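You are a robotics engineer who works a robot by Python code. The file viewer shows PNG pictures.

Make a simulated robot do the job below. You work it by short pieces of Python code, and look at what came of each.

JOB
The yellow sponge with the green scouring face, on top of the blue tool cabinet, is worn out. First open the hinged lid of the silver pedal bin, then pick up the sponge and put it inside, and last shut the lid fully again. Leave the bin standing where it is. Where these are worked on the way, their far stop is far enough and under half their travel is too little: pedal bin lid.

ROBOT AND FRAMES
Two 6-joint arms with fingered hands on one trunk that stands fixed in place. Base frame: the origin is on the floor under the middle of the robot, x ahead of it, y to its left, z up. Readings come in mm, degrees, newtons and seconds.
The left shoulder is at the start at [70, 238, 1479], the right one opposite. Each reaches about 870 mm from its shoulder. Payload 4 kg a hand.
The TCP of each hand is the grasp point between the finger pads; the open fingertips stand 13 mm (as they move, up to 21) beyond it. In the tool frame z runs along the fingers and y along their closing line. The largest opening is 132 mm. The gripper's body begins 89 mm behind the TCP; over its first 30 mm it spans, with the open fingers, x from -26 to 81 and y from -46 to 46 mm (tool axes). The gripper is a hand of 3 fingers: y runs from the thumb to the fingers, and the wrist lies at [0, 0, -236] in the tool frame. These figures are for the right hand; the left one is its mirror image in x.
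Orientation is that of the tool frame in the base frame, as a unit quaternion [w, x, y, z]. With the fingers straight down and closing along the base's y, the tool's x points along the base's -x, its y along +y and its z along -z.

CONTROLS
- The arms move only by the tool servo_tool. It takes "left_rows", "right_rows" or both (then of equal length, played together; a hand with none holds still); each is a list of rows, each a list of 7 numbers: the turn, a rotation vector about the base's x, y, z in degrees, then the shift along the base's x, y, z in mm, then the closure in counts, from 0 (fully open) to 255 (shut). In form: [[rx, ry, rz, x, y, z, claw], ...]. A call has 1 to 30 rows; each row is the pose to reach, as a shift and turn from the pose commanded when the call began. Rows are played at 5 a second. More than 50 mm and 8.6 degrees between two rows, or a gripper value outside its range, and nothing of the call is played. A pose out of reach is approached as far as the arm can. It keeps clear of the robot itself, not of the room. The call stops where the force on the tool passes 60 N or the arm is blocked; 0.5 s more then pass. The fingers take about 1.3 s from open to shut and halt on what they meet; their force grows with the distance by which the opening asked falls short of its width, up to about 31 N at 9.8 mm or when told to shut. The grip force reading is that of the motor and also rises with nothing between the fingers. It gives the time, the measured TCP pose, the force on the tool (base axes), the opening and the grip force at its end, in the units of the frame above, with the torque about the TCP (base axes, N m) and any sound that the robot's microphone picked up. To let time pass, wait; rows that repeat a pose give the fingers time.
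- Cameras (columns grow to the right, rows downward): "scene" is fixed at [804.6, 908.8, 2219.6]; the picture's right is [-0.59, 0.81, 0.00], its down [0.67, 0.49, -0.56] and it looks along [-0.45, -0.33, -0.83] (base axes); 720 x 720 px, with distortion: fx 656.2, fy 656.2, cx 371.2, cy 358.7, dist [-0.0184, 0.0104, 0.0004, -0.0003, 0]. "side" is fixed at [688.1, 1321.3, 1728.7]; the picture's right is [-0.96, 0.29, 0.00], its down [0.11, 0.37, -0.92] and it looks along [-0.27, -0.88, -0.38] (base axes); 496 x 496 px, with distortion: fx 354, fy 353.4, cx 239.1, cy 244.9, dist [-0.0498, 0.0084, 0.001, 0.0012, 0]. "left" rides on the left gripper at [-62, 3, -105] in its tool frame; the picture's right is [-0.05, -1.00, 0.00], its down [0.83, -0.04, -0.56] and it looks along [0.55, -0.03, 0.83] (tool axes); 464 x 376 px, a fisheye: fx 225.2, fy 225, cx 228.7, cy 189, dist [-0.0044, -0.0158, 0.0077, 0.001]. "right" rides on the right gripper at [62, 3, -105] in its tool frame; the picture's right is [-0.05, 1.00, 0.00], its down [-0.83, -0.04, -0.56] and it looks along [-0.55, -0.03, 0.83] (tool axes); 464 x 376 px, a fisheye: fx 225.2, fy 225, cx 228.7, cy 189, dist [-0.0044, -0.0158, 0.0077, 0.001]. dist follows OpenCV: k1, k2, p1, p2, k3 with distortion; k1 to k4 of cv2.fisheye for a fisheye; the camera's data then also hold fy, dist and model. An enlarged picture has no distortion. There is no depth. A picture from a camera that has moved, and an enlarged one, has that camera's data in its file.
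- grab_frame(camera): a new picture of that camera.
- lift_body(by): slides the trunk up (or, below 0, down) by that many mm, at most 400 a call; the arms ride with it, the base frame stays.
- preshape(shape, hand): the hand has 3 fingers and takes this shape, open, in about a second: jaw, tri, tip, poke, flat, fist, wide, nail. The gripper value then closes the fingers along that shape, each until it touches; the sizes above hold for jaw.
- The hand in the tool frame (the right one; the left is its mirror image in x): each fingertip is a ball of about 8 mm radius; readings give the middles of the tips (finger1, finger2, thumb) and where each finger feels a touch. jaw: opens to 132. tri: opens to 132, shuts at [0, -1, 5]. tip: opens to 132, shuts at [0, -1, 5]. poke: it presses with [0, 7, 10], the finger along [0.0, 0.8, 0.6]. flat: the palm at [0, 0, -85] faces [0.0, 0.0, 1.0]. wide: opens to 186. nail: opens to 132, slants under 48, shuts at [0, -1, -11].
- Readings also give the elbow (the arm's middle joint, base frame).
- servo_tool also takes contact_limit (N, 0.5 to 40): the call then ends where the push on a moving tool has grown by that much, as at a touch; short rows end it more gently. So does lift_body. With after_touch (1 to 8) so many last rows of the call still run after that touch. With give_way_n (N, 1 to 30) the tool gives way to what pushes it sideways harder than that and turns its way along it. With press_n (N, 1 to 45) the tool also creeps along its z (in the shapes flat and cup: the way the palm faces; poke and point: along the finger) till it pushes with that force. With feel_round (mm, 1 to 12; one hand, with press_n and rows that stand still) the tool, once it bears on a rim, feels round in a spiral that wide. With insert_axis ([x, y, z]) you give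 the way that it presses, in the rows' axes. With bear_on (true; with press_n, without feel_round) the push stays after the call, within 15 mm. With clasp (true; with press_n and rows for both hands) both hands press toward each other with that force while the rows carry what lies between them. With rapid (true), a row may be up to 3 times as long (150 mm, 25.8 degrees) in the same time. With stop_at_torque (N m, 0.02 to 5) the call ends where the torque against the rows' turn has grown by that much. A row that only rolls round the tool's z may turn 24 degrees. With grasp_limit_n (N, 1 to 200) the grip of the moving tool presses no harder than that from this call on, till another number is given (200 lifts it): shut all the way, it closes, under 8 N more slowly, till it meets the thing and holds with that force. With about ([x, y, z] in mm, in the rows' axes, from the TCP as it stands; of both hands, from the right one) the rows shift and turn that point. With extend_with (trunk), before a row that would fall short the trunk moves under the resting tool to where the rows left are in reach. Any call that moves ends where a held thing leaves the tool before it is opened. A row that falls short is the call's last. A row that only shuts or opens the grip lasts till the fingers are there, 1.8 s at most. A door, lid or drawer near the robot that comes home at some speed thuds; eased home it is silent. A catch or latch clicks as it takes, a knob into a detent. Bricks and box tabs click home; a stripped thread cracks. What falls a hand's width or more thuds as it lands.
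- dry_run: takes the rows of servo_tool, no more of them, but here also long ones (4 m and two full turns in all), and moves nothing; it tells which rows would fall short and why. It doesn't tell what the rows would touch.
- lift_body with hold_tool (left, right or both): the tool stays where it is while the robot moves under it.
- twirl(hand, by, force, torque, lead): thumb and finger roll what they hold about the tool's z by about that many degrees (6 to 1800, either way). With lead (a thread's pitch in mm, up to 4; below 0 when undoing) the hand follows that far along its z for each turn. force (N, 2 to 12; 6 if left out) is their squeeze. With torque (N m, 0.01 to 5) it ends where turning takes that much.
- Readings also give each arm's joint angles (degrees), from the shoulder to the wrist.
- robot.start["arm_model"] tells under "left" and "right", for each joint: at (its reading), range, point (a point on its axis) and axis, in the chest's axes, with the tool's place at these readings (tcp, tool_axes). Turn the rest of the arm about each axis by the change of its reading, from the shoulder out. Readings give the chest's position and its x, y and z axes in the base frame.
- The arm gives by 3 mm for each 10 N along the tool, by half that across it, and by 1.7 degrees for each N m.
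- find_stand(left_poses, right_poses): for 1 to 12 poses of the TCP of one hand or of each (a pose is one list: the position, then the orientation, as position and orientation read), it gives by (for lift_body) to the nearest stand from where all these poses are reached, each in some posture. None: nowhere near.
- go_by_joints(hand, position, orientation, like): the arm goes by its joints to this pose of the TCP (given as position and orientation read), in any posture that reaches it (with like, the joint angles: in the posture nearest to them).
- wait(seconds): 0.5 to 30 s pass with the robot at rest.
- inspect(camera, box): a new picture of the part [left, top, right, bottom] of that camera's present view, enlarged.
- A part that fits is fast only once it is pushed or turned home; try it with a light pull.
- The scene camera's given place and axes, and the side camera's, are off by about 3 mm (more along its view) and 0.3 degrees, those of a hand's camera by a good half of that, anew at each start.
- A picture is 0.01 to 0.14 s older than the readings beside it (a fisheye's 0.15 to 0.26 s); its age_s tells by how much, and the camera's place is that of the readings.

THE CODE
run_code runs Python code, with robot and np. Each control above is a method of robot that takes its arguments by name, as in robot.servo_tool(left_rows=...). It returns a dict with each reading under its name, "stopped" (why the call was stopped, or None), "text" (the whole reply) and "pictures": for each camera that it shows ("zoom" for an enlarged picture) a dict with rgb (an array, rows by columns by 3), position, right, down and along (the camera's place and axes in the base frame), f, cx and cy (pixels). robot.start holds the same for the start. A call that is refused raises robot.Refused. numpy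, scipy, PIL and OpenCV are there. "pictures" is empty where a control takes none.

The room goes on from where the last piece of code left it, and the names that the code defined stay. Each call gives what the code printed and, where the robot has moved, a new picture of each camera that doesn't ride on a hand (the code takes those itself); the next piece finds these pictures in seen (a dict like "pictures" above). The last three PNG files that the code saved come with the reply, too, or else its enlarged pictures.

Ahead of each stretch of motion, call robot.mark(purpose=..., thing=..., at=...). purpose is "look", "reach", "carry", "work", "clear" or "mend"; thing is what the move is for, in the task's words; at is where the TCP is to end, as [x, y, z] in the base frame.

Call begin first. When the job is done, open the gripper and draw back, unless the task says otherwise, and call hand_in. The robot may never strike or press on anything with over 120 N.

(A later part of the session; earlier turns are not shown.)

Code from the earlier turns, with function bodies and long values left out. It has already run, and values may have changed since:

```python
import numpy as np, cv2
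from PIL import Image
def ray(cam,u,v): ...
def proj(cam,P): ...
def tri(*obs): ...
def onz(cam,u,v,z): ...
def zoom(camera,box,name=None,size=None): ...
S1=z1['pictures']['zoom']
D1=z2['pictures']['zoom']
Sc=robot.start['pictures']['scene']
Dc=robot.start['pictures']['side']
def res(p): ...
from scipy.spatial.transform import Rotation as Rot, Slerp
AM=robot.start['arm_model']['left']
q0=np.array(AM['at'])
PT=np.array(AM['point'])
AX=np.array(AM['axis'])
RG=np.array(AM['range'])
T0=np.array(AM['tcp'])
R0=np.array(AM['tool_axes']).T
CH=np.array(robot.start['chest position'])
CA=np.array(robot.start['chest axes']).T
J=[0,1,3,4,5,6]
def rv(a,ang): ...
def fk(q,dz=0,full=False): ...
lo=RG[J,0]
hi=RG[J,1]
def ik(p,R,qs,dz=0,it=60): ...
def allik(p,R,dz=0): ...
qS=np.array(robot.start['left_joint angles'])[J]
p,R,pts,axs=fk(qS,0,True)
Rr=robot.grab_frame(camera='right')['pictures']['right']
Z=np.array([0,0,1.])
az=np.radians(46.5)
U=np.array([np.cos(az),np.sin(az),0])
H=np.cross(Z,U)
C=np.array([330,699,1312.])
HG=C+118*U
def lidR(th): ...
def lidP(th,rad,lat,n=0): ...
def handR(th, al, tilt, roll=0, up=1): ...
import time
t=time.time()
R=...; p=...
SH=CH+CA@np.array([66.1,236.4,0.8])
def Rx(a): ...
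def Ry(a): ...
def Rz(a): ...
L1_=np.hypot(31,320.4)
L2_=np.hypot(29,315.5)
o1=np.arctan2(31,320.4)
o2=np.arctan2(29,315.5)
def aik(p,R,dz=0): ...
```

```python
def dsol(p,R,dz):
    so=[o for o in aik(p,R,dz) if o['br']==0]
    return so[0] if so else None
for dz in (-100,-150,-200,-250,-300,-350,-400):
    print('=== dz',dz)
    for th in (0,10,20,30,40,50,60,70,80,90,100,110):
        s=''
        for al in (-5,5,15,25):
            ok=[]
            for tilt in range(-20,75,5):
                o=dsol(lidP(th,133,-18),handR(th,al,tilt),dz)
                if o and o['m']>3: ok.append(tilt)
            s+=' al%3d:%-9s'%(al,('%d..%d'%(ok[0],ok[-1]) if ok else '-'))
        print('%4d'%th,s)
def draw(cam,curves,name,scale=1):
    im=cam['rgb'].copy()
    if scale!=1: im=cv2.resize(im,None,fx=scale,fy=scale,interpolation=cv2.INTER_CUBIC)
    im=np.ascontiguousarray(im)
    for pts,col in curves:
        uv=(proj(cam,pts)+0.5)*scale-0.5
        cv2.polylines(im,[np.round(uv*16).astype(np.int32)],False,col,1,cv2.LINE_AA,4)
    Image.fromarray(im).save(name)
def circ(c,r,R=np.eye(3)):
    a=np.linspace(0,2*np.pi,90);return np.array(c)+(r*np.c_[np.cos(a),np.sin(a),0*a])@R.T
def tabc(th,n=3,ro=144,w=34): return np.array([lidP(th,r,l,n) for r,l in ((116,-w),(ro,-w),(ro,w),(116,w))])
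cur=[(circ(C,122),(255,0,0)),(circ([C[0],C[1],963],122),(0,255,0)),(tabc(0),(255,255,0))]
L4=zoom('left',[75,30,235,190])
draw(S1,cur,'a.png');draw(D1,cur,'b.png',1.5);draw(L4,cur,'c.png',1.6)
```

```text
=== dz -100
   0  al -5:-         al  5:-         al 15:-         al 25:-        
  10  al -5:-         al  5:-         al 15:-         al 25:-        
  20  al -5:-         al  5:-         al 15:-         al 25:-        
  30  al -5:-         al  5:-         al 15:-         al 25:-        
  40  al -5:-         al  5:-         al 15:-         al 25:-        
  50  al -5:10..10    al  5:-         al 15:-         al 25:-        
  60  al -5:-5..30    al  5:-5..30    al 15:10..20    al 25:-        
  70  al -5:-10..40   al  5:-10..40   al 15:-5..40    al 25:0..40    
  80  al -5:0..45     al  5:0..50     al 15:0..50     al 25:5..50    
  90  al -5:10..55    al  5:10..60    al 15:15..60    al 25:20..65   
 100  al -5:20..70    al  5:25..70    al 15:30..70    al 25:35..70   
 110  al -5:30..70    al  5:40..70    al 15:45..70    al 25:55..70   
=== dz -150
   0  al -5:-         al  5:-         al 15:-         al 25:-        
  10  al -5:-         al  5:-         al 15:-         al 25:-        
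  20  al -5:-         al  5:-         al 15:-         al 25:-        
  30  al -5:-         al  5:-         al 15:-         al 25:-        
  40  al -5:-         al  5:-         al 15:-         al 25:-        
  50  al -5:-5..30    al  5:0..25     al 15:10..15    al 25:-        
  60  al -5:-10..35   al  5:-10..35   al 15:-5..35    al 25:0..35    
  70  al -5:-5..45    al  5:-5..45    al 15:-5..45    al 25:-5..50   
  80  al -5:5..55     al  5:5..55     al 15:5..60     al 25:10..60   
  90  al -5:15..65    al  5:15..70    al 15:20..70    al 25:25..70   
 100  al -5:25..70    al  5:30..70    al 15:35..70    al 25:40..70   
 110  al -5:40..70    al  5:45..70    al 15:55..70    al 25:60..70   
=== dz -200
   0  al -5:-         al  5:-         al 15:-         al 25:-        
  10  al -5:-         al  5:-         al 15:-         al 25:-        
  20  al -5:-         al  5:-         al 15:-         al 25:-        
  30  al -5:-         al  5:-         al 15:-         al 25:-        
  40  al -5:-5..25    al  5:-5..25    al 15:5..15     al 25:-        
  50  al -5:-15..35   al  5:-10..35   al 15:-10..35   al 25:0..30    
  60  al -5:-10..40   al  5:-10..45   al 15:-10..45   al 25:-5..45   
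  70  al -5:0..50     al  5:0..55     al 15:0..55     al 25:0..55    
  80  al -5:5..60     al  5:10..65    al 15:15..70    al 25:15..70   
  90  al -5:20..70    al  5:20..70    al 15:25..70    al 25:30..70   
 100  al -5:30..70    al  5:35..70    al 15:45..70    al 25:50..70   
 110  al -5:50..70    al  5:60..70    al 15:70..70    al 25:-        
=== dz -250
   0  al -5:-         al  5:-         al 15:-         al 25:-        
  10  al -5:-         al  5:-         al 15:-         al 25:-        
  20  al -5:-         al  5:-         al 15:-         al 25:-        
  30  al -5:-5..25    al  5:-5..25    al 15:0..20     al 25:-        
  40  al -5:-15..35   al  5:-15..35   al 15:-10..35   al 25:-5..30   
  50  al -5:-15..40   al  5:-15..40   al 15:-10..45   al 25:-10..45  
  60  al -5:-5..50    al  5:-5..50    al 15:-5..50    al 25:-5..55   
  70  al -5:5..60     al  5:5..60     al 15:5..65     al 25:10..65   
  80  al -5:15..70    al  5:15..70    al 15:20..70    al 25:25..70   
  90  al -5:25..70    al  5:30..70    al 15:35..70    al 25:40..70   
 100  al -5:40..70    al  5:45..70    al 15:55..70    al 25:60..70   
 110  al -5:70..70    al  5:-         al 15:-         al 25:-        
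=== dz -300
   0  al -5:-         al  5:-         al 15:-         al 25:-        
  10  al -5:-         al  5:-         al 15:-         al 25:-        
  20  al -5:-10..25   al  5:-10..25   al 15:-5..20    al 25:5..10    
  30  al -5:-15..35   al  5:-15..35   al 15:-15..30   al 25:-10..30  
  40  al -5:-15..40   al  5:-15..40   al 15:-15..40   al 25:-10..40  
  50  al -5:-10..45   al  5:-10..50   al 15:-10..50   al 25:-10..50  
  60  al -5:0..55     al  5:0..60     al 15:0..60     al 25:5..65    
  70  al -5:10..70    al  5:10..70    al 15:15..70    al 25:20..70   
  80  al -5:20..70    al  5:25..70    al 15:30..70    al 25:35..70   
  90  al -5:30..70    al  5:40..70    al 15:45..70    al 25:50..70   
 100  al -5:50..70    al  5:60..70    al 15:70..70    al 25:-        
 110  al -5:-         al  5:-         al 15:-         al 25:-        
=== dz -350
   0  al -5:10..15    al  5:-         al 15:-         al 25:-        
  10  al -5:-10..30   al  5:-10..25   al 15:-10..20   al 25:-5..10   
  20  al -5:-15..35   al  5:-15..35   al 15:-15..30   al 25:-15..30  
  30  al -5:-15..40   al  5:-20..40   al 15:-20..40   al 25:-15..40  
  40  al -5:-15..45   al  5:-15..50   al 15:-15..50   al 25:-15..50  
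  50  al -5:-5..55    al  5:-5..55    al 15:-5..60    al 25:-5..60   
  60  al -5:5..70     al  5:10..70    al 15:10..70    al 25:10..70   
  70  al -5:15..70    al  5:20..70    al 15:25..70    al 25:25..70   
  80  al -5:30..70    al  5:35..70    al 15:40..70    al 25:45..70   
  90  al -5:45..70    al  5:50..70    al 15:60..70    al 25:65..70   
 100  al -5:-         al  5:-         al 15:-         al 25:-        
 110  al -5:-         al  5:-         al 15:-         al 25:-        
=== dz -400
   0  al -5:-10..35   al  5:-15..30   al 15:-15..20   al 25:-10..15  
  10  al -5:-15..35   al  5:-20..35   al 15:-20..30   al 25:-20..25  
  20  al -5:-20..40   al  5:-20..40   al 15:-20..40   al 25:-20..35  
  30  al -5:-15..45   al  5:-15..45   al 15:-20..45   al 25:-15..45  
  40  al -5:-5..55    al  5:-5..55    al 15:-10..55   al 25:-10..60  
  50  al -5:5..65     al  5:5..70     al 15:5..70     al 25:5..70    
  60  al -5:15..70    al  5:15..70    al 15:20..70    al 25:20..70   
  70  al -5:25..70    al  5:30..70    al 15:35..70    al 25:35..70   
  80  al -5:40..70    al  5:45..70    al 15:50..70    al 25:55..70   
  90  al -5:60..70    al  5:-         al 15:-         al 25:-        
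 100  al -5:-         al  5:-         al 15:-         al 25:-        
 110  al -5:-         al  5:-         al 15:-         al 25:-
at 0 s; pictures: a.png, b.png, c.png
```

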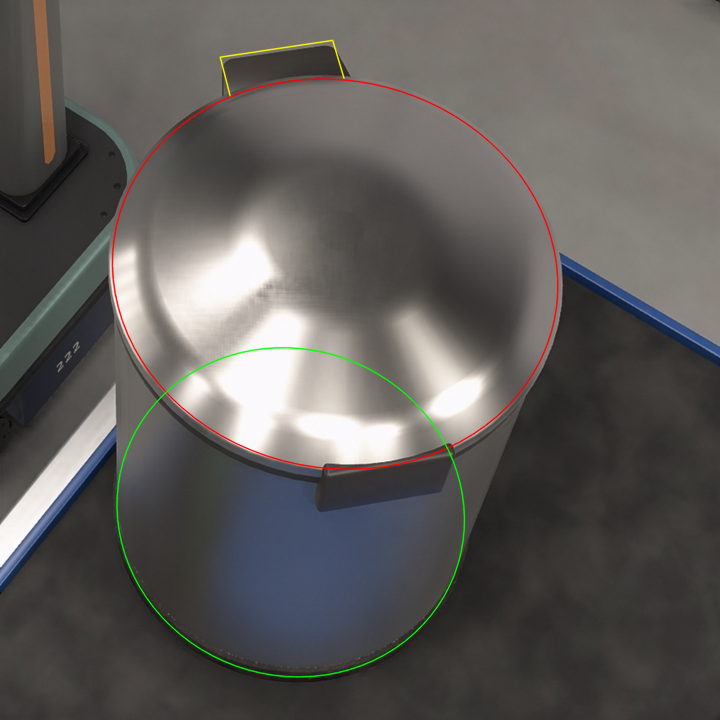

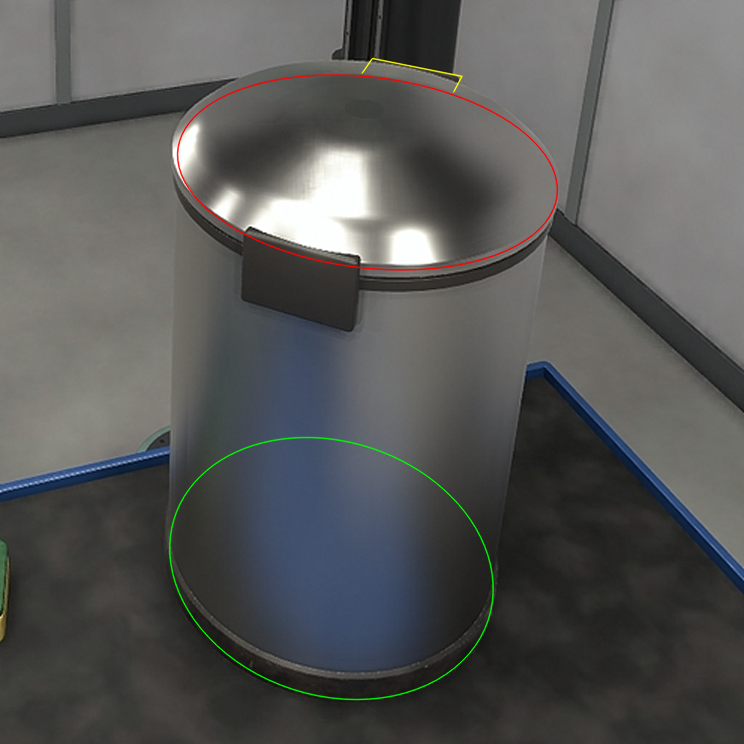

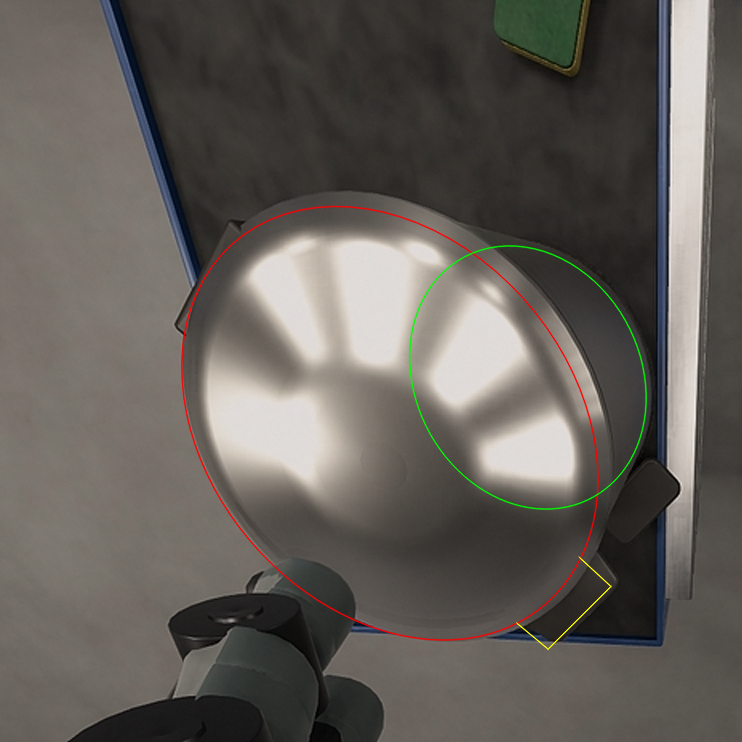

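```python
def q2R(q): return Rot.from_quat([q[1],q[2],q[3],q[0]]).as_matrix()
def R2q(R):
    q=Rot.from_matrix(R).as_quat();return [float(q[3]),float(q[0]),float(q[1]),float(q[2])]
Sh=zoom('scene',[260,130,420,290]);Dh=zoom('side',[220,50,320,150])
pS=np.array(robot.start['left_position']);RS=q2R(robot.start['left_orientation'])
for n,a,b in (('mcp',(335,228),(252,235)),('pip',(428,385),(270,335)),('dip',(465,503),(280,410)),('tip',(478,562),(282,460)),('thumbtip',(85,305),(192,430)),('cam',(80,200),(112,170))):
    P,e=tri((Sh,*a),(Dh,*b));print(n,RS.T@(P-pS),e)
C=np.array([332,696.5,1312.]);HG=C+120*U
dz1=-390
Rg=handR(0,14,0);pg=lidP(0,134,-20);pp=pg-75*Rg[:,2]
print('pre',pp,'grasp',pg)
for nm,p in (('pre',pp),('grasp',pg)):
    for q in allik(p,Rg,dz1):
        print(nm,q,fk(q,dz1,True)[2][[2,4]].tolist())
# joint-space path from the start to the pre-grasp, trunk still up
for q in allik(pp,Rg,dz1):
    if q[1]<90:
        print('to',q)
        for s in np.linspace(0,1,9):
            p,R,pts,_=fk(qS+(q-qS)*s,0,True);print('  ',p,pts[2],pts[4])
```

```text
mcp [-15.1  41.3 -87.6] [0.7, 0.7]
pip [-13.4  65.8 -47. ] [0.8, 0.8]
dip [-14.3  79.2 -15.3] [0.8, 0.8]
tip [-13.5  82.4   5.9] [0.5, 0.5]
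thumbtip [ -1.1 -65.8   6.5] [0.6, 0.6]
cam [ -69.3    8.8 -115.6] [1.3, 1.3]
pre [ 294.6  522.3 1312. ] grasp [ 254.3  585.5 1312. ]
pre [  67.5   19.5  107.5 -104.   -98.     1.9] [[361.04023404144914, 345.1069655661911, 1001.9214848991533], [421.5449104455054, 322.87206694714405, 1312.1208512349]]
grasp [  64.3   38.9  110.9  -86.4 -105.8    0.6] [[308.0623196463088, 439.31088706398526, 1008.4855086366939], [381.2475940110558, 386.12710371005204, 1312.1215760736059]]
to [  67.5   19.5  107.5 -104.   -98.     1.9]
   [ 357.9  504.5 1647.5] [  86.   419.3 1745.2] [ 357.8  504.5 1883.9]
   [ 440.8  572.6 1612.7] [  60.1  484.2 1686.7] [ 330.2  580.4 1821.5]
   [ 524.3  606.4 1621. ] [  55.7  530.6 1612.8] [ 326.7  621.1 1749.8]
   [ 581.   610.7 1674. ] [  75.9  555.  1534.4] [ 345.4  626.4 1685. ]
   [ 585.2  598.2 1753.8] [ 118.9  555.7 1463. ] [ 378.2  599.9 1639.6]
   [ 528.8  583.6 1824.1] [ 178.9  532.4 1408.4] [ 413.5  547.9 1620.8]
   [ 432.2  574.1 1845.4] [ 246.7  487.1 1377.4] [ 438.7  478.5 1629.3]
   [ 339.8  561.4 1798.6] [ 311.   423.  1372.6] [ 443.3  400.6 1659.6]
   [ 294.6  522.3 1702. ] [ 361.   345.1 1391.9] [ 421.5  322.9 1702.1]
at 0 s; pictures: 018_zoom.png, 019_zoom.png
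```

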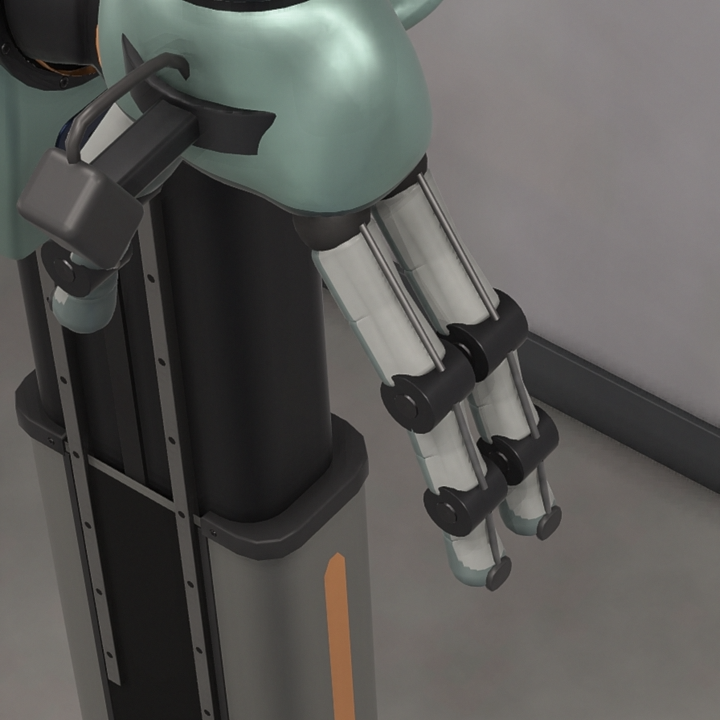

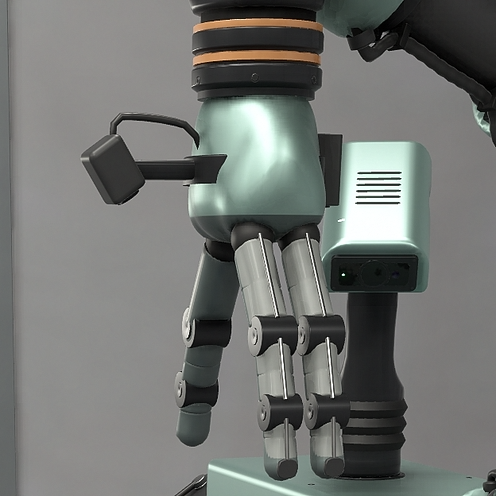

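```python
SP=np.array([621,660.4,981.]);LA=np.array([np.cos(np.radians(-15)),np.sin(np.radians(-15)),0]);SA=np.cross(Z,LA)
def spR(t,sg=-1,side=0):
    z=np.sin(np.radians(t))*SA-np.cos(np.radians(t))*Z;y=sg*LA
    return rv(SA,np.radians(-side))@np.c_[np.cross(y,z),y,z]
for dz in (-150,-200,-250,-300,-390):
    for t in (20,25,30,35,40):
        o=dsol(SP,spR(t),dz)
        print(dz,t,None if o is None else (o['q'],round(o['bend']),o['el']))
for q in allik(SP,spR(35),-200): print(q)
for q in allik(SP,spR(35,1),-200): print('other',q)
# bin drop: min tilt per depth and azimuth
for dz in (-150,-200,-300,-390):
  for zt in (1300,1250,1200):
    s=''
    for azm in (90,105,120,135,150,165):
        best=None
        for t in range(0,80,3):
            z=np.array([np.cos(np.radians(azm))*np.sin(np.radians(t)),np.sin(np.radians(azm))*np.sin(np.radians(t)),-np.cos(np.radians(t))])
            p=np.array([C[0],C[1],zt])+30*np.array([np.cos(np.radians(azm)),np.sin(np.radians(azm)),0])
            o=dsol(p,np.c_[z,z,z],dz)
            if o and o['m']>2: best=t;break
        s+=' az%d:%s'%(azm,best)
    print(dz,zt,s)
```

```text
-150 20 None
-150 25 (array([59.8, 32. , 26.8]), 74, array([ 320.7,  407.8, 1219.9]))
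-150 30 (array([52.8, 31.6, 37.3]), 75, array([ 306.6,  405.7, 1189.6]))
-150 35 (array([48.2, 30.9, 43.7]), 75, array([ 295.9,  402.3, 1169.4]))
-150 40 (array([44.5, 30. , 48.3]), 74, array([ 287. ,  398. , 1153.5]))
-200 20 (array([69.6, 33.4, 20.1]), 78, array([ 332.1,  414. , 1215.7]))
-200 25 (array([59.7, 33.3, 35.7]), 82, array([ 317.2,  413.9, 1171.5]))
-200 30 (array([54. , 32.9, 44. ]), 83, array([ 306.1,  412.1, 1146.8]))
-200 35 (array([49.6, 32.3, 50. ]), 82, array([ 296.6,  409.2, 1127.9]))
-200 40 (array([46. , 31.6, 54.4]), 81, array([ 288.2,  405.5, 1112.2]))
-250 20 (array([71. , 34.1, 26.8]), 86, array([ 331.4,  417.3, 1172.5]))
-250 25 (array([62.8, 34.1, 39.4]), 89, array([ 320.7,  417.2, 1136. ]))
-250 30 (array([57.3, 33.8, 47.4]), 89, array([ 311.3,  415.9, 1111.9]))
-250 35 (array([52.9, 33.3, 53.4]), 88, array([ 302.6,  413.7, 1092.8]))
-250 40 (array([49.1, 32.6, 58.1]), 87, array([ 294.6,  410.6, 1076.5]))
-300 20 (array([76.3, 34.1, 27. ]), 91, array([ 335.5,  417.4, 1146.8]))
-300 25 (array([67.9, 34.2, 40. ]), 93, array([ 327.7,  417.8, 1108.7]))
-300 30 (array([62.2, 34. , 48.3]), 94, array([ 319.9,  417. , 1083.4]))
-300 35 (array([57.6, 33.7, 54.7]), 93, array([ 312.2,  415.4, 1063. ]))
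-300 40 (array([53.6, 33.2, 59.7]), 92, array([ 304.7,  413.1, 1045.6]))
-390 20 None
-390 25 (array([81.9, 32.9, 32.9]), 97, array([ 341.2,  411.7, 1082.4]))
-390 30 (array([74.8, 32.9, 43.9]), 99, array([ 338.1,  411.9, 1049. ]))
-390 35 (array([69.4, 32.8, 51.7]), 99, array([ 333.4,  411.4, 1024. ]))
-390 40 (array([64.8, 32.6, 57.9]), 98, array([ 327.9,  410.3, 1002.9]))
[ 49.7  32.3  50.1  -7.2 -82.4 142.8]
other [ 49.8  32.3  50.1  -7.3 -82.4 -37.2]
-150 1300  az90:None az105:None az120:None az135:None az150:None az165:None
-150 1250  az90:None az105:None az120:None az135:None az150:None az165:None
-150 1200  az90:None az105:None az120:None az135:None az150:None az165:None
-200 1300  az90:None az105:None az120:None az135:None az150:None az165:None
-200 1250  az90:None az105:None az120:None az135:None az150:None az165:None
-200 1200  az90:None az105:None az120:None az135:None az150:None az165:None
-300 1300  az90:None az105:None az120:None az135:None az150:None az165:None
-300 1250  az90:None az105:None az120:None az135:None az150:None az165:None
-300 1200  az90:None az105:None az120:None az135:None az150:None az165:None
-390 1300  az90:75 az105:63 az120:60 az135:63 az150:75 az165:None
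-390 1250  az90:None az105:None az120:75 az135:75 az150:None az165:None
-390 1200  az90:None az105:None az120:None az135:None az150:None az165:None
at 0 s; pictures: none, as the robot has not moved
```

```python
def vm(P,Zt,dz,br=1):
    """vectorised margin; P, Zt (...,3)"""
    W=P-236*Zt-SH;W=W-np.multiply.outer(np.asarray(dz,float),Z);d=np.linalg.norm(W,axis=-1)
    c=(d*d-L1_**2-L2_**2)/(2*L1_*L2_);bad=np.abs(c)>1
    q4=np.arccos(np.clip(c,-1,1))+o1+o2
    a=31+L2_*np.sin(q4-o2);b=320.4+L2_*np.cos(q4-o2)
    bad|=np.abs(W[...,1])>b
    q2=np.arcsin(np.clip(W[...,1]/b,-1,1))
    if br:q2=np.pi-q2
    q1=np.arctan2(W[...,2],W[...,0])-np.arctan2(-b*np.cos(q2),a);q1=(q1+np.pi*0.6)%(2*np.pi)-np.pi*0.6
    fx=np.sin(q4);fy=np.cos(q4)*np.sin(q2);fz=-np.cos(q4)*np.cos(q2)
    F=np.stack([fx*np.cos(q1)-fz*np.sin(q1),fy,fx*np.sin(q1)+fz*np.cos(q1)],-1)
    bend=np.degrees(np.arccos(np.clip((F*Zt).sum(-1),-1,1)))
    q1,q2,q4=np.degrees([q1,q2,q4])
    m=np.min([q1+66,170-q1,q2+23,147-q2,144-q4,115-bend,np.abs(q2-90)-5,q4-20],0)
    return np.where(bad,-99,m)
ths=np.arange(0,111,5);als=np.arange(0,166,5);tis=np.arange(-60,61,5);dzs=np.arange(-560,16,25)+0
ZT=np.array([[[handR(th,al,ti)[:,2] for ti in tis] for al in als] for th in ths])
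PP=np.array([lidP(th,135,0) for th in ths])[:,None,None,:]
M=np.array([vm(PP,ZT,dz) for dz in dzs])  # dz,th,al,tilt
print('min |tilt| (alpha) per trunk height and lid angle, elbow up')
print('     '+' '.join('%8d'%t for t in ths[::2]))
for i,dz in enumerate(dzs):
    s=''
    for j in range(0,len(ths),2):
        ok=np.argwhere(M[i,j]>2)
        if len(ok)==0: s+='        -';continue
        k=min(ok,key=lambda k:abs(tis[k[1]])+0.05*abs(als[k[0]]-90))
        s+=' %4d/%-3d'%(tis[k[1]],als[k[0]])
    print('%4d'%dz,s)
print('sponge, elbow up')
for dz in (-200,-250,-300,-350,-400,-450):
    print(dz,[(t,sd,round(float(vm(SP,spR(t,-1,sd)[:,2],dz)),1)) for t in (20,25,30,35) for sd in (0,10,20)])
```

```text
min |tilt| (alpha) per trunk height and lid angle, elbow up
            0       10       20       30       40       50       60       70       80       90      100      110
-560     0/90     0/105   10/125   25/130   40/135   55/145        -        -        -        -        -        -
-535     0/90     0/95     0/130   20/125   35/130   50/140        -        -        -        -        -        -
-510     0/90     0/90     0/115   15/125   30/130   45/135   60/150        -        -        -        -        -
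-485     0/85     0/90     0/105    5/125   25/125   40/130   55/150        -        -        -        -        -
-460     0/70     0/90     0/95     0/125   20/120   35/125   50/145        -        -        -        -        -
-435    -5/60     0/90     0/90     0/110   15/115   30/120   45/150   60/155        -        -        -        -
-410   -15/65     0/90     0/90     0/100    5/120   25/115   40/155   55/155        -        -        -        -
-385   -25/60     0/70     0/90     0/90     0/115   20/115   35/160   50/155        -        -        -        -
-360   -45/75   -10/70     0/90     0/90     0/100   15/110   30/110   45/160   55/0          -        -        -
-335         -  -20/65     0/90     0/90     0/90    10/100   25/105   40/160   50/0     60/0          -        -
-310         -  -45/85    -5/80     0/90     0/90     0/105   20/100   35/5     45/5     55/5          -        -
-285         -        -  -15/75     0/90     0/90     0/90    15/95    30/5     35/0     45/0     60/0          -
-260         -        -        -    0/85     0/90     0/90    10/90    20/0     30/0     40/0     50/0          -
-235         -        -        -  -10/80     0/90     0/90     5/90    15/0     25/0     35/0     45/0          -
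-210         -        -        -  -25/75     0/90     0/90     0/90    10/0     20/0     30/0     40/0     60/0  
-185         -        -        -        -    0/70     0/90     0/90     5/0     15/0     25/0     35/0     55/0  
-160         -        -        -        -  -15/80     0/90     0/90     5/80    10/0     20/0     30/0     45/0  
-135         -        -        -        -        -    0/90     0/90     0/75     5/0     15/0     25/0     40/0  
-110         -        -        -        -        -   -5/80     0/90     0/90     0/0     10/0     25/5     40/0  
 -85         -        -        -        -        -  -15/80     0/90     0/90     0/15    10/5     20/0     35/0  
 -60         -        -        -        -        -        -    0/90     0/90     0/35    10/15    20/5     35/5  
 -35         -        -        -        -        -        -    0/75     0/90     0/55     5/0     20/10    30/0  
 -10         -        -        -        -        -        -   -5/70     0/90     0/70     5/5     15/0     30/5  
  15         -        -        -        -        -        -   -5/45     0/90     0/85     5/15    15/0     30/5  
sponge, elbow up
-200 [(20, 0, -20.2), (20, 10, -5.9), (20, 20, 0.9), (25, 0, -12.1), (25, 10, -2.9), (25, 20, 2.9), (30, 0, -8.6), (30, 10, -1.2), (30, 20, 3.7), (35, 0, -6.7), (35, 10, -0.5), (35, 20, 3.7)]
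-250 [(20, 0, -10.8), (20, 10, 1.7), (20, 20, 9.1), (25, 0, -4.4), (25, 10, 4.7), (25, 20, 11.1), (30, 0, -1.0), (30, 10, 5.9), (30, 20, 11.5), (35, 0, 0.3), (35, 10, 5.2), (35, 20, 10.6)]
-300 [(20, 0, -5.3), (20, 10, 6.5), (20, 20, 12.6), (25, 0, 1.2), (25, 10, 6.5), (25, 20, 12.5), (30, 0, 1.0), (30, 10, 6.2), (30, 20, 12.2), (35, 0, 0.7), (35, 10, 5.7), (35, 20, 11.4)]
-350 [(20, 0, -3.5), (20, 10, 5.9), (20, 20, 11.9), (25, 0, 0.7), (25, 10, 5.9), (25, 20, 12.0), (30, 0, 0.6), (30, 10, 5.8), (30, 20, 11.8), (35, 0, 0.4), (35, 10, 5.4), (35, 20, 11.2)]
-400 [(20, 0, -99.0), (20, 10, 4.5), (20, 20, 10.4), (25, 0, -0.4), (25, 10, 4.7), (25, 20, 10.6), (30, 0, -0.3), (30, 10, 4.6), (30, 20, 10.5), (35, 0, -0.4), (35, 10, 4.4), (35, 20, 10.1)]
-450 [(20, 0, -99.0), (20, 10, 2.6), (20, 20, 8.2), (25, 0, -99.0), (25, 10, 2.8), (25, 20, 8.4), (30, 0, -1.8), (30, 10, 2.9), (30, 20, 8.3), (35, 0, -1.8), (35, 10, 2.8), (35, 20, 8.1)]
at 0 s; pictures: none, as the robot has not moved
```

```python
for dz in (-400,):
  for back in (0,50):
    print('dz',dz,'back',back);print('      ',' '.join('%4d'%a for a in range(50,115,5)))
    for ti in (-50,-45,-40,-35,-30,-25,-20,-15):
        print('%5d '%ti,' '.join('%4.0f'%vm(lidP(0,128,0,6)-back*handR(0,al,ti)[:,2],handR(0,al,ti)[:,2],dz) for al in range(50,115,5)))
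state=dict(robot.start)
def pose(): return np.array(state['left_position']),q2R(state['left_orientation'])
cmd=[pS.copy(),RS.copy()]
def mkrows(poses,claws,base=None):
    p0,R0_=base if base is not None else cmd
    return [[float(x) for x in np.r_[np.degrees(Rot.from_matrix(R@R0_.T).as_rotvec()),p-p0]]+[float(c)] for (p,R),c in zip(poses,claws)]
def ease(n):
    s=np.arange(1,n+1)/n
    return 0.5*s+0.5*(0.5-0.5*np.cos(np.pi*s))
def interp(a,b,ss):
    sl=Slerp([0,1],Rot.from_matrix([a[1],b[1]]))
    return [(a[0]+(b[0]-a[0])*s,sl(min(max(s,0),1)).as_matrix()) for s in ss]
def g2c(g): return float(np.clip(255*(1-g/132),0,255))
Rp=handR(0,80,-38);ppre=lidP(0,128,0,6)-55*Rp[:,2]
print(ppre)
ps=interp(cmd,(ppre+[0,0,400],Rp),ease(10))
q=qS
for p,R in ps:
    q,e=ik(p,R,q);print(p,q,round(e,1))
rows=mkrows(ps,[g2c(132-(132-42)*s) for s in ease(10)])
print(robot.dry_run(left_rows=rows)['text'])
```

```text
dz -400 back 0
         50   55   60   65   70   75   80   85   90   95  100  105  110
  -50     4    5    6    7    8    9   11   11   11   11   11   11   11
  -45     4    5    6    8    9   11   12   12   13   13   13   12   12
  -40     5    6    8    9   11   12   13   13   13   13   13   12   12
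  -35     6    7    9   11   12   12   12   12   12   12   11   11   10
  -30     7    8   10   10   11   11   11   10    9    8    7    6    5
  -25     6    7    8    9    9    8    7    5    3   -0   -6  -99  -99
  -20     4    5    6    5    5    3   -1  -10  -99  -99  -99  -99  -99
  -15     1    2    2    0   -3  -99  -99  -99  -99  -99  -99  -99  -99
dz -400 back 50
         50   55   60   65   70   75   80   85   90   95  100  105  110
  -50    -5   -4   -3   -2   -1    0    1    3    4    5    7    8    9
  -45    -6   -5   -4   -2   -1    1    2    4    6    7    9   10   11
  -40    -6   -5   -3   -2   -0    2    4    6    8   10   11   13   14
  -35    -6   -5   -3   -1    1    3    6    8   11   13   15   15   14
  -30    -6   -4   -2    0    3    5    8   11   14   16   15   14   13
  -25    -5   -3   -1    2    5    9   12   16   14   13   12   10    9
  -20    -4   -2    1    5    9   13   14   12   10    7    4    1   -3
  -15    -3    0    4    9   12   11    8    4   -2  -99  -99  -99  -99
[ 220.   567.5 1351.9]
[ 353.1  509.8 1652.9] [   5.   145.9   68.7  -40.1  110.7 -105.6] 0.0
[ 340.9  515.1 1661.9] [   8.8  146.4   72.   -43.7  109.6 -107.9] 0.0
[ 326.   521.6 1673. ] [  13.5  146.8   76.   -48.1  108.1 -110.7] 0.0
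[ 309.   528.9 1685.6] [  18.9  147.    80.5  -53.   106.5 -114.1] 1.0
[ 290.9  536.8 1699.1] [  24.8  147.    85.1  -58.   104.7 -117.9] 1.7
[ 272.9  544.6 1712.5] [  30.8  147.    89.5  -62.8  102.9 -121.9] 0.2
[ 255.9  551.9 1725.1] [  36.5  146.5   93.2  -67.3  101.3 -126.1] 0.0
[ 240.9  558.4 1736.3] [  41.6  145.6   96.3  -71.2  100.  -130.1] 0.0
[ 228.8  563.7 1745.3] [  45.9  144.7   98.5  -74.3   98.9 -133.7] 0.0
[ 220.   567.5 1751.9] [  49.   143.9   99.9  -76.5   98.1 -136.4] 0.0
left hand would fall short: row 4, 5, 6 (row 4: joint 2 at its end (1 is at the shoulder); short by 22.0 mm and 7.0 degrees; another posture of the arm reaches the last pose; with extend_with the robot looks for a place from which the rows are in reach)
left fingertips at the last pose, as now bent (base frame): [[256.0, 601.0, 1808.0], [236.0, 614.0, 1808.0], [194.0, 530.0, 1691.0]]
at 0 s; pictures: scene, side
```

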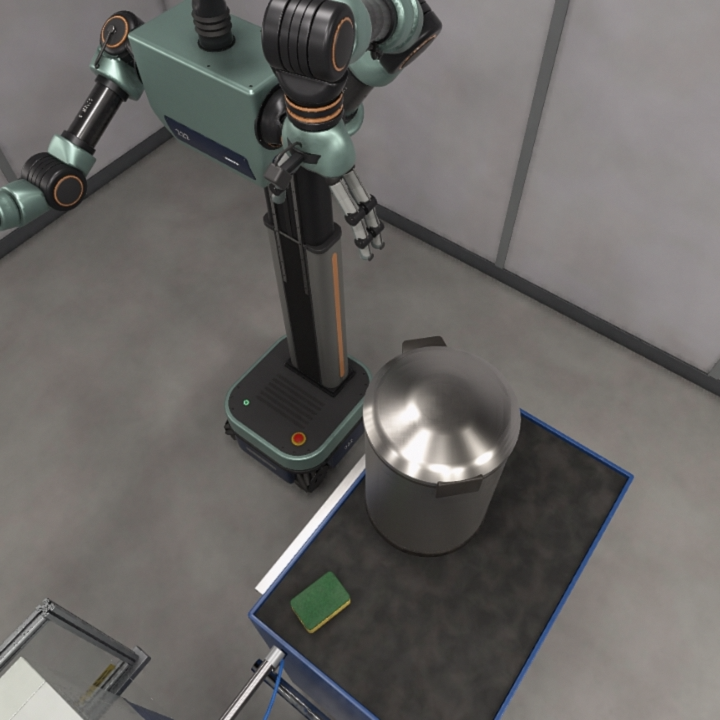

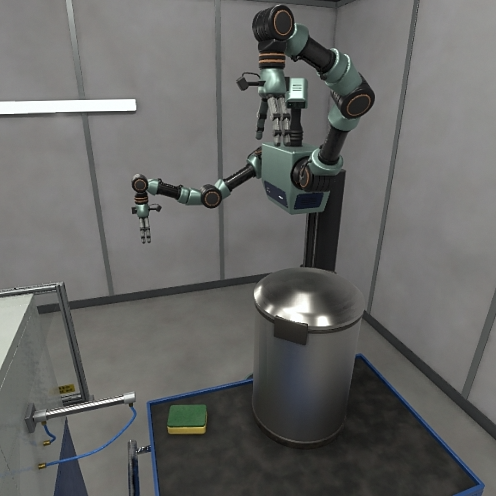

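```python
def show(r):
    global state
    state.update({k:v for k,v in r.items() if k!='pictures'})
    print('stopped:',r.get('stopped'),'| t',r.get('clock'))
    for k in ('left_position','left_force','left_torque','left_finger_gap','left_grip_force','left_fingertips','left_joint angles','left_elbow','chest position'):
        print('  ',k,r.get(k))
    extra=[l for l in r['text'].split('\n') if not l.startswith(('left_','right_','clock','chest','trunk'))]
    print('  ',extra)
def jpath(qa,pa,Ra,pb,Rb,ss,dz):
    qb,e=ik(pb,Rb,qa,dz,200);assert e<1,e
    fa,FA=fk(qa,dz);dR=Rot.from_matrix(Ra@FA.T).as_rotvec();out=[]
    for s in ss:
        p,R=fk(qa+(qb-qa)*s,dz)
        out.append((p+(pa-fa)*(1-s),Rot.from_rotvec(dR*(1-s)).as_matrix()@R))
    return out,qb
Rp=handR(0,86,-30);ppre=lidP(0,128,0,6)-52*Rp[:,2]
ps,qb=jpath(qS,pS,RS,ppre+[0,0,400],Rp,ease(12),0)
print(ppre,qb)
rows=mkrows(ps,[g2c(132-(132-42)*s) for s in ease(12)])
print(np.array(rows))
d=robot.dry_run(left_rows=rows);print(d['text'])
if 'short' not in d['text'].split('\n')[0] or 'no row' in d['text']:
    robot.mark(purpose='reach',thing='pedal bin lid',at=[float(x) for x in ppre])
    r=robot.servo_tool(left_rows=rows);show(r);cmd=[ps[-1][0].copy(),ps[-1][1].copy()]
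    print(r['text'])
```

```text
[ 215.2  568.9 1344. ] [  60.   135.9  108.5  -84.    97.5 -138.4]
[[   1.9   -1.3   -2.1   -8.8    5.1    4.     8.7]
 [   4.6   -3.    -4.9  -20.1   11.6    9.3   20.3]
 [   8.1   -5.1   -8.3  -33.5   19.4   15.5   34.5]
 [  12.4   -7.5  -12.2  -48.    27.8   22.7   50.7]
 [  17.6   -9.9  -16.3  -63.1   36.3   30.8   68.4]
 [  23.5  -12.4  -20.5  -78.    44.4   40.    86.9]
 [  29.8  -14.7  -24.5  -92.3   51.3   50.1  105.4]
 [  36.4  -16.6  -28.  -105.9   56.6   60.8  123.2]
 [  42.8  -18.2  -30.9 -118.4   60.2   71.6  139.4]
 [  48.7  -19.4  -33.2 -129.6   62.2   81.9  153.6]
 [  53.7  -20.2  -34.8 -139.1   62.9   90.7  165.1]
 [  57.7  -20.6  -35.9 -146.7   62.9   97.7  173.9]]
every row is in reach
left fingertips at the last pose, as now bent (base frame): [[249.0, 592.0, 1806.0], [231.0, 607.0, 1806.0], [192.0, 541.0, 1678.0]]
stopped: None | t 3.6
   left_position [212.9, 567.9, 1744.7]
   left_force [0.6, -1.4, -0.7]
   left_torque [0.01, -0.02, 0.01]
   left_finger_gap 42.3
   left_grip_force 0.2
   left_fingertips [[-12.0, 29.0, 5.5], [11.9, 29.3, 5.2], [0.2, -30.1, 3.7]]
   left_joint angles [60.4, 136.9, 0.0, 108.5, -83.0, 97.3, -139.0]
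   left_elbow [-120.1, 458.9, 1621.1]
   chest position [1.4, 2.1, 1479.0]
   ["left joints allow a turn about the tool's z of: [30.0, -310.0]"]
clock: 3.6
left_position: [212.9, 567.9, 1744.7]
left_orientation: [0.168, 0.295, 0.814, 0.472]
left_force: [0.6, -1.4, -0.7]
left_torque: [0.01, -0.02, 0.01]
left_finger_gap: 42.3
left_grip_force: 0.2
left_shape: jaw
left_fingertips: [[-12.0, 29.0, 5.5], [11.9, 29.3, 5.2], [0.2, -30.1, 3.7]]
left_joint angles: [60.4, 136.9, 0.0, 108.5, -83.0, 97.3, -139.0]
left_elbow: [-120.1, 458.9, 1621.1]
right_position: [655.5, -237.5, 1161.0]
right_orientation: [-0.001, 0.0, 1.0, -0.001]
right_force: [0.6, -0.4, 0.1]
right_torque: [0.04, 0.03, 0.0]
right_finger_gap: 131.9
right_grip_force: 0.1
right_shape: jaw
right_fingertips: [[11.7, 74.4, 4.8], [-11.9, 73.9, 4.6], [0.1, -75.0, 4.1]]
right_joint angles: [54.4, 0.0, 0.0, 55.8, -0.1, -110.2, -90.0]
right_elbow: [344.4, -238.5, 1315.6]
left joints allow a turn about the tool's z of: [30.0, -310.0]
trunk travel left (down, up): [-925.0, 15.0]
chest position: [1.4, 2.1, 1479.0]
chest axes: [[1.0, 0.0, -0.0015], [0.0, 1.0, -0.0007], [0.0015, 0.0007, 1.0]]
at 4 s; pictures: scene, side
```

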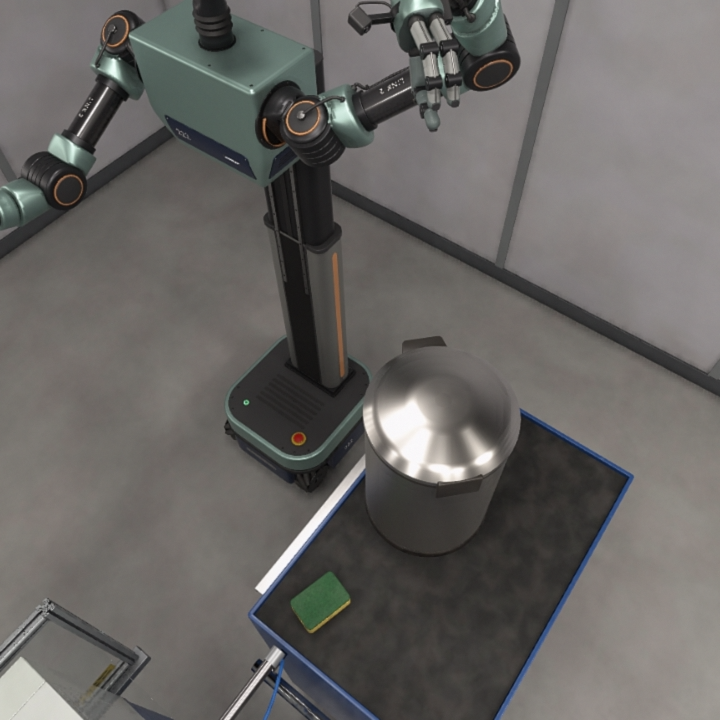

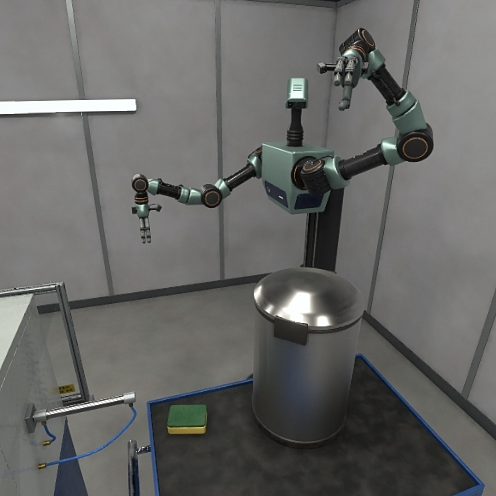

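```python
La=robot.grab_frame(camera='left')['pictures']['left']
r=robot.lift_body(by=-400);show(r);print(r['left_orientation'],r['trunk travel left (down, up)'])
cmd[0]=cmd[0]+[0,0,-400]
Lb=robot.grab_frame(camera='left')['pictures']['left']
cur=[(circ(C,125),(255,0,0)),(tabc(0,3,143,33),(255,255,0))]
draw(Lb,cur,'a.png',2)
print(proj(Lb,tabc(0,3,143,33)))
Sb=zoom('scene',[370,280,490,400],'b.png')
Db=zoom('side',[270,200,400,330],'c.png')
```

```text
stopped: None | t 8.9
   left_position [213.9, 567.3, 1345.6]
   left_force [-0.5, -0.2, -0.8]
   left_torque [0.03, -0.05, 0.0]
   left_finger_gap 42.3
   left_grip_force 0.1
   left_fingertips [[-12.0, 29.0, 5.5], [11.9, 29.3, 5.2], [0.2, -30.1, 3.7]]
   left_joint angles [60.6, 136.5, 0.0, 108.8, -83.3, 97.6, -138.9]
   left_elbow [-119.1, 456.9, 1223.8]
   chest position [2.0, 1.2, 1081.2]
   []
[0.168, 0.295, 0.814, 0.472] [-525.0, 415.0]
[[226.7  91.2]
 [247.1 100.5]
 [237.  183.1]
 [220.9 166.4]]
at 9 s; pictures: scene, side, a.png, b.png, c.png
```

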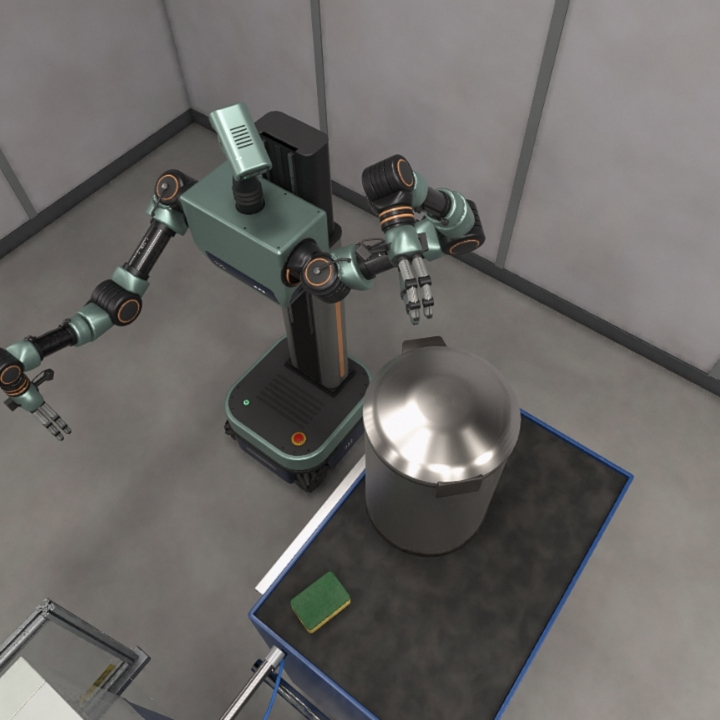

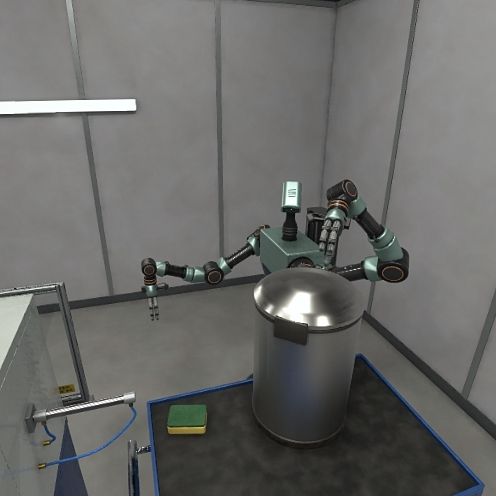

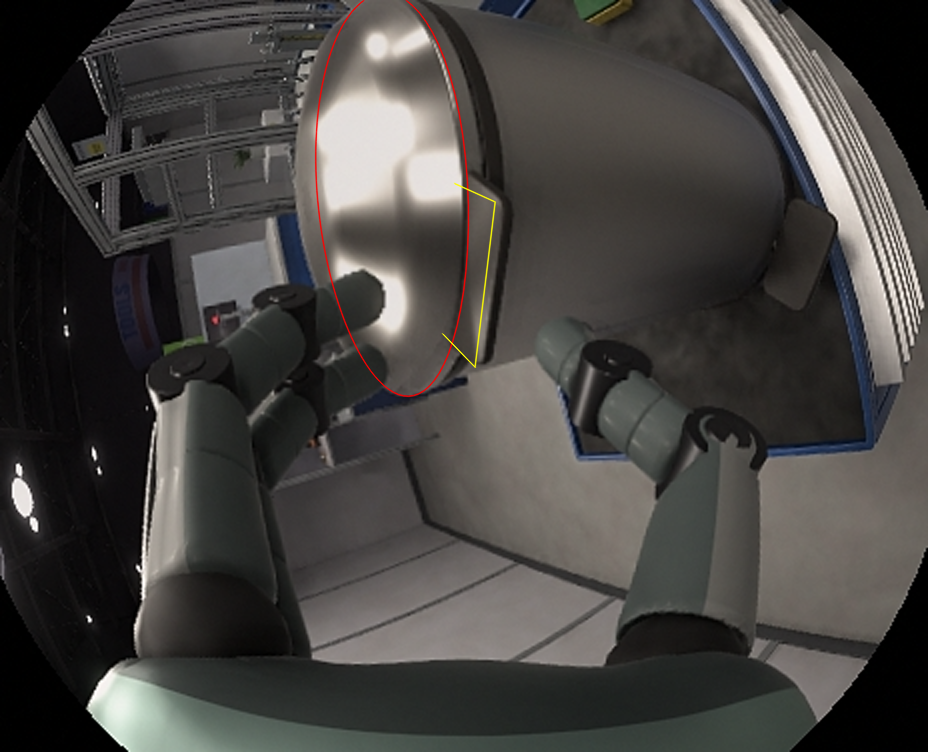

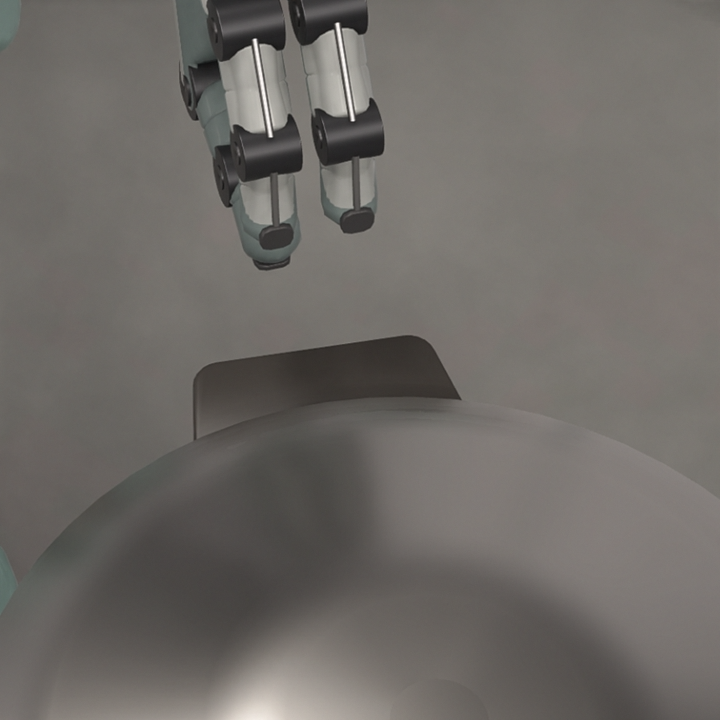

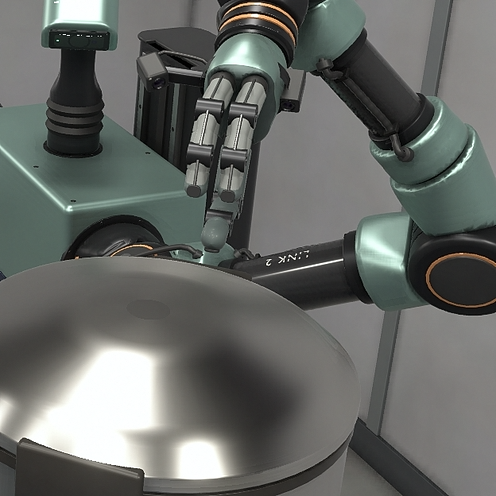

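```python
Lz=zoom('left',[185,70,305,190])
im=Lz['rgb'].astype(float);im=np.clip(255*(im/255)**0.7,0,255).astype(np.uint8)
Image.fromarray(im).resize((928,928),Image.LANCZOS).save('a.png')
Lz2=zoom('left',[130,0,330,200])
im=Lz2['rgb'].astype(float);im=np.clip(255*(im/255)**0.7,0,255).astype(np.uint8)
Image.fromarray(im).resize((928,928),Image.LANCZOS).save('b.png')
p,R=pose()
tips=np.array(state['left_fingertips'])@R.T+p
print(tips);print(proj(Lb,tips)*2,proj(Sb,tips),proj(Db,tips))
Image.fromarray(La['rgb']).resize((928,752),Image.LANCZOS).save('c.png')
```

```text
[[ 235.5  574.4 1367.9]
 [ 217.   589.5 1368.5]
 [ 206.1  558.4 1317.7]]
[[347.5 294.4]
 [351.9 369.6]
 [559.9 346.5]] [[247.4 203.3]
 [331.4 184.8]
 [250.2 218.9]] [[190.7 182.8]
 [225.9 187.3]
 [209.9 233.9]]
at 9 s; pictures: a.png, b.png, c.png
```

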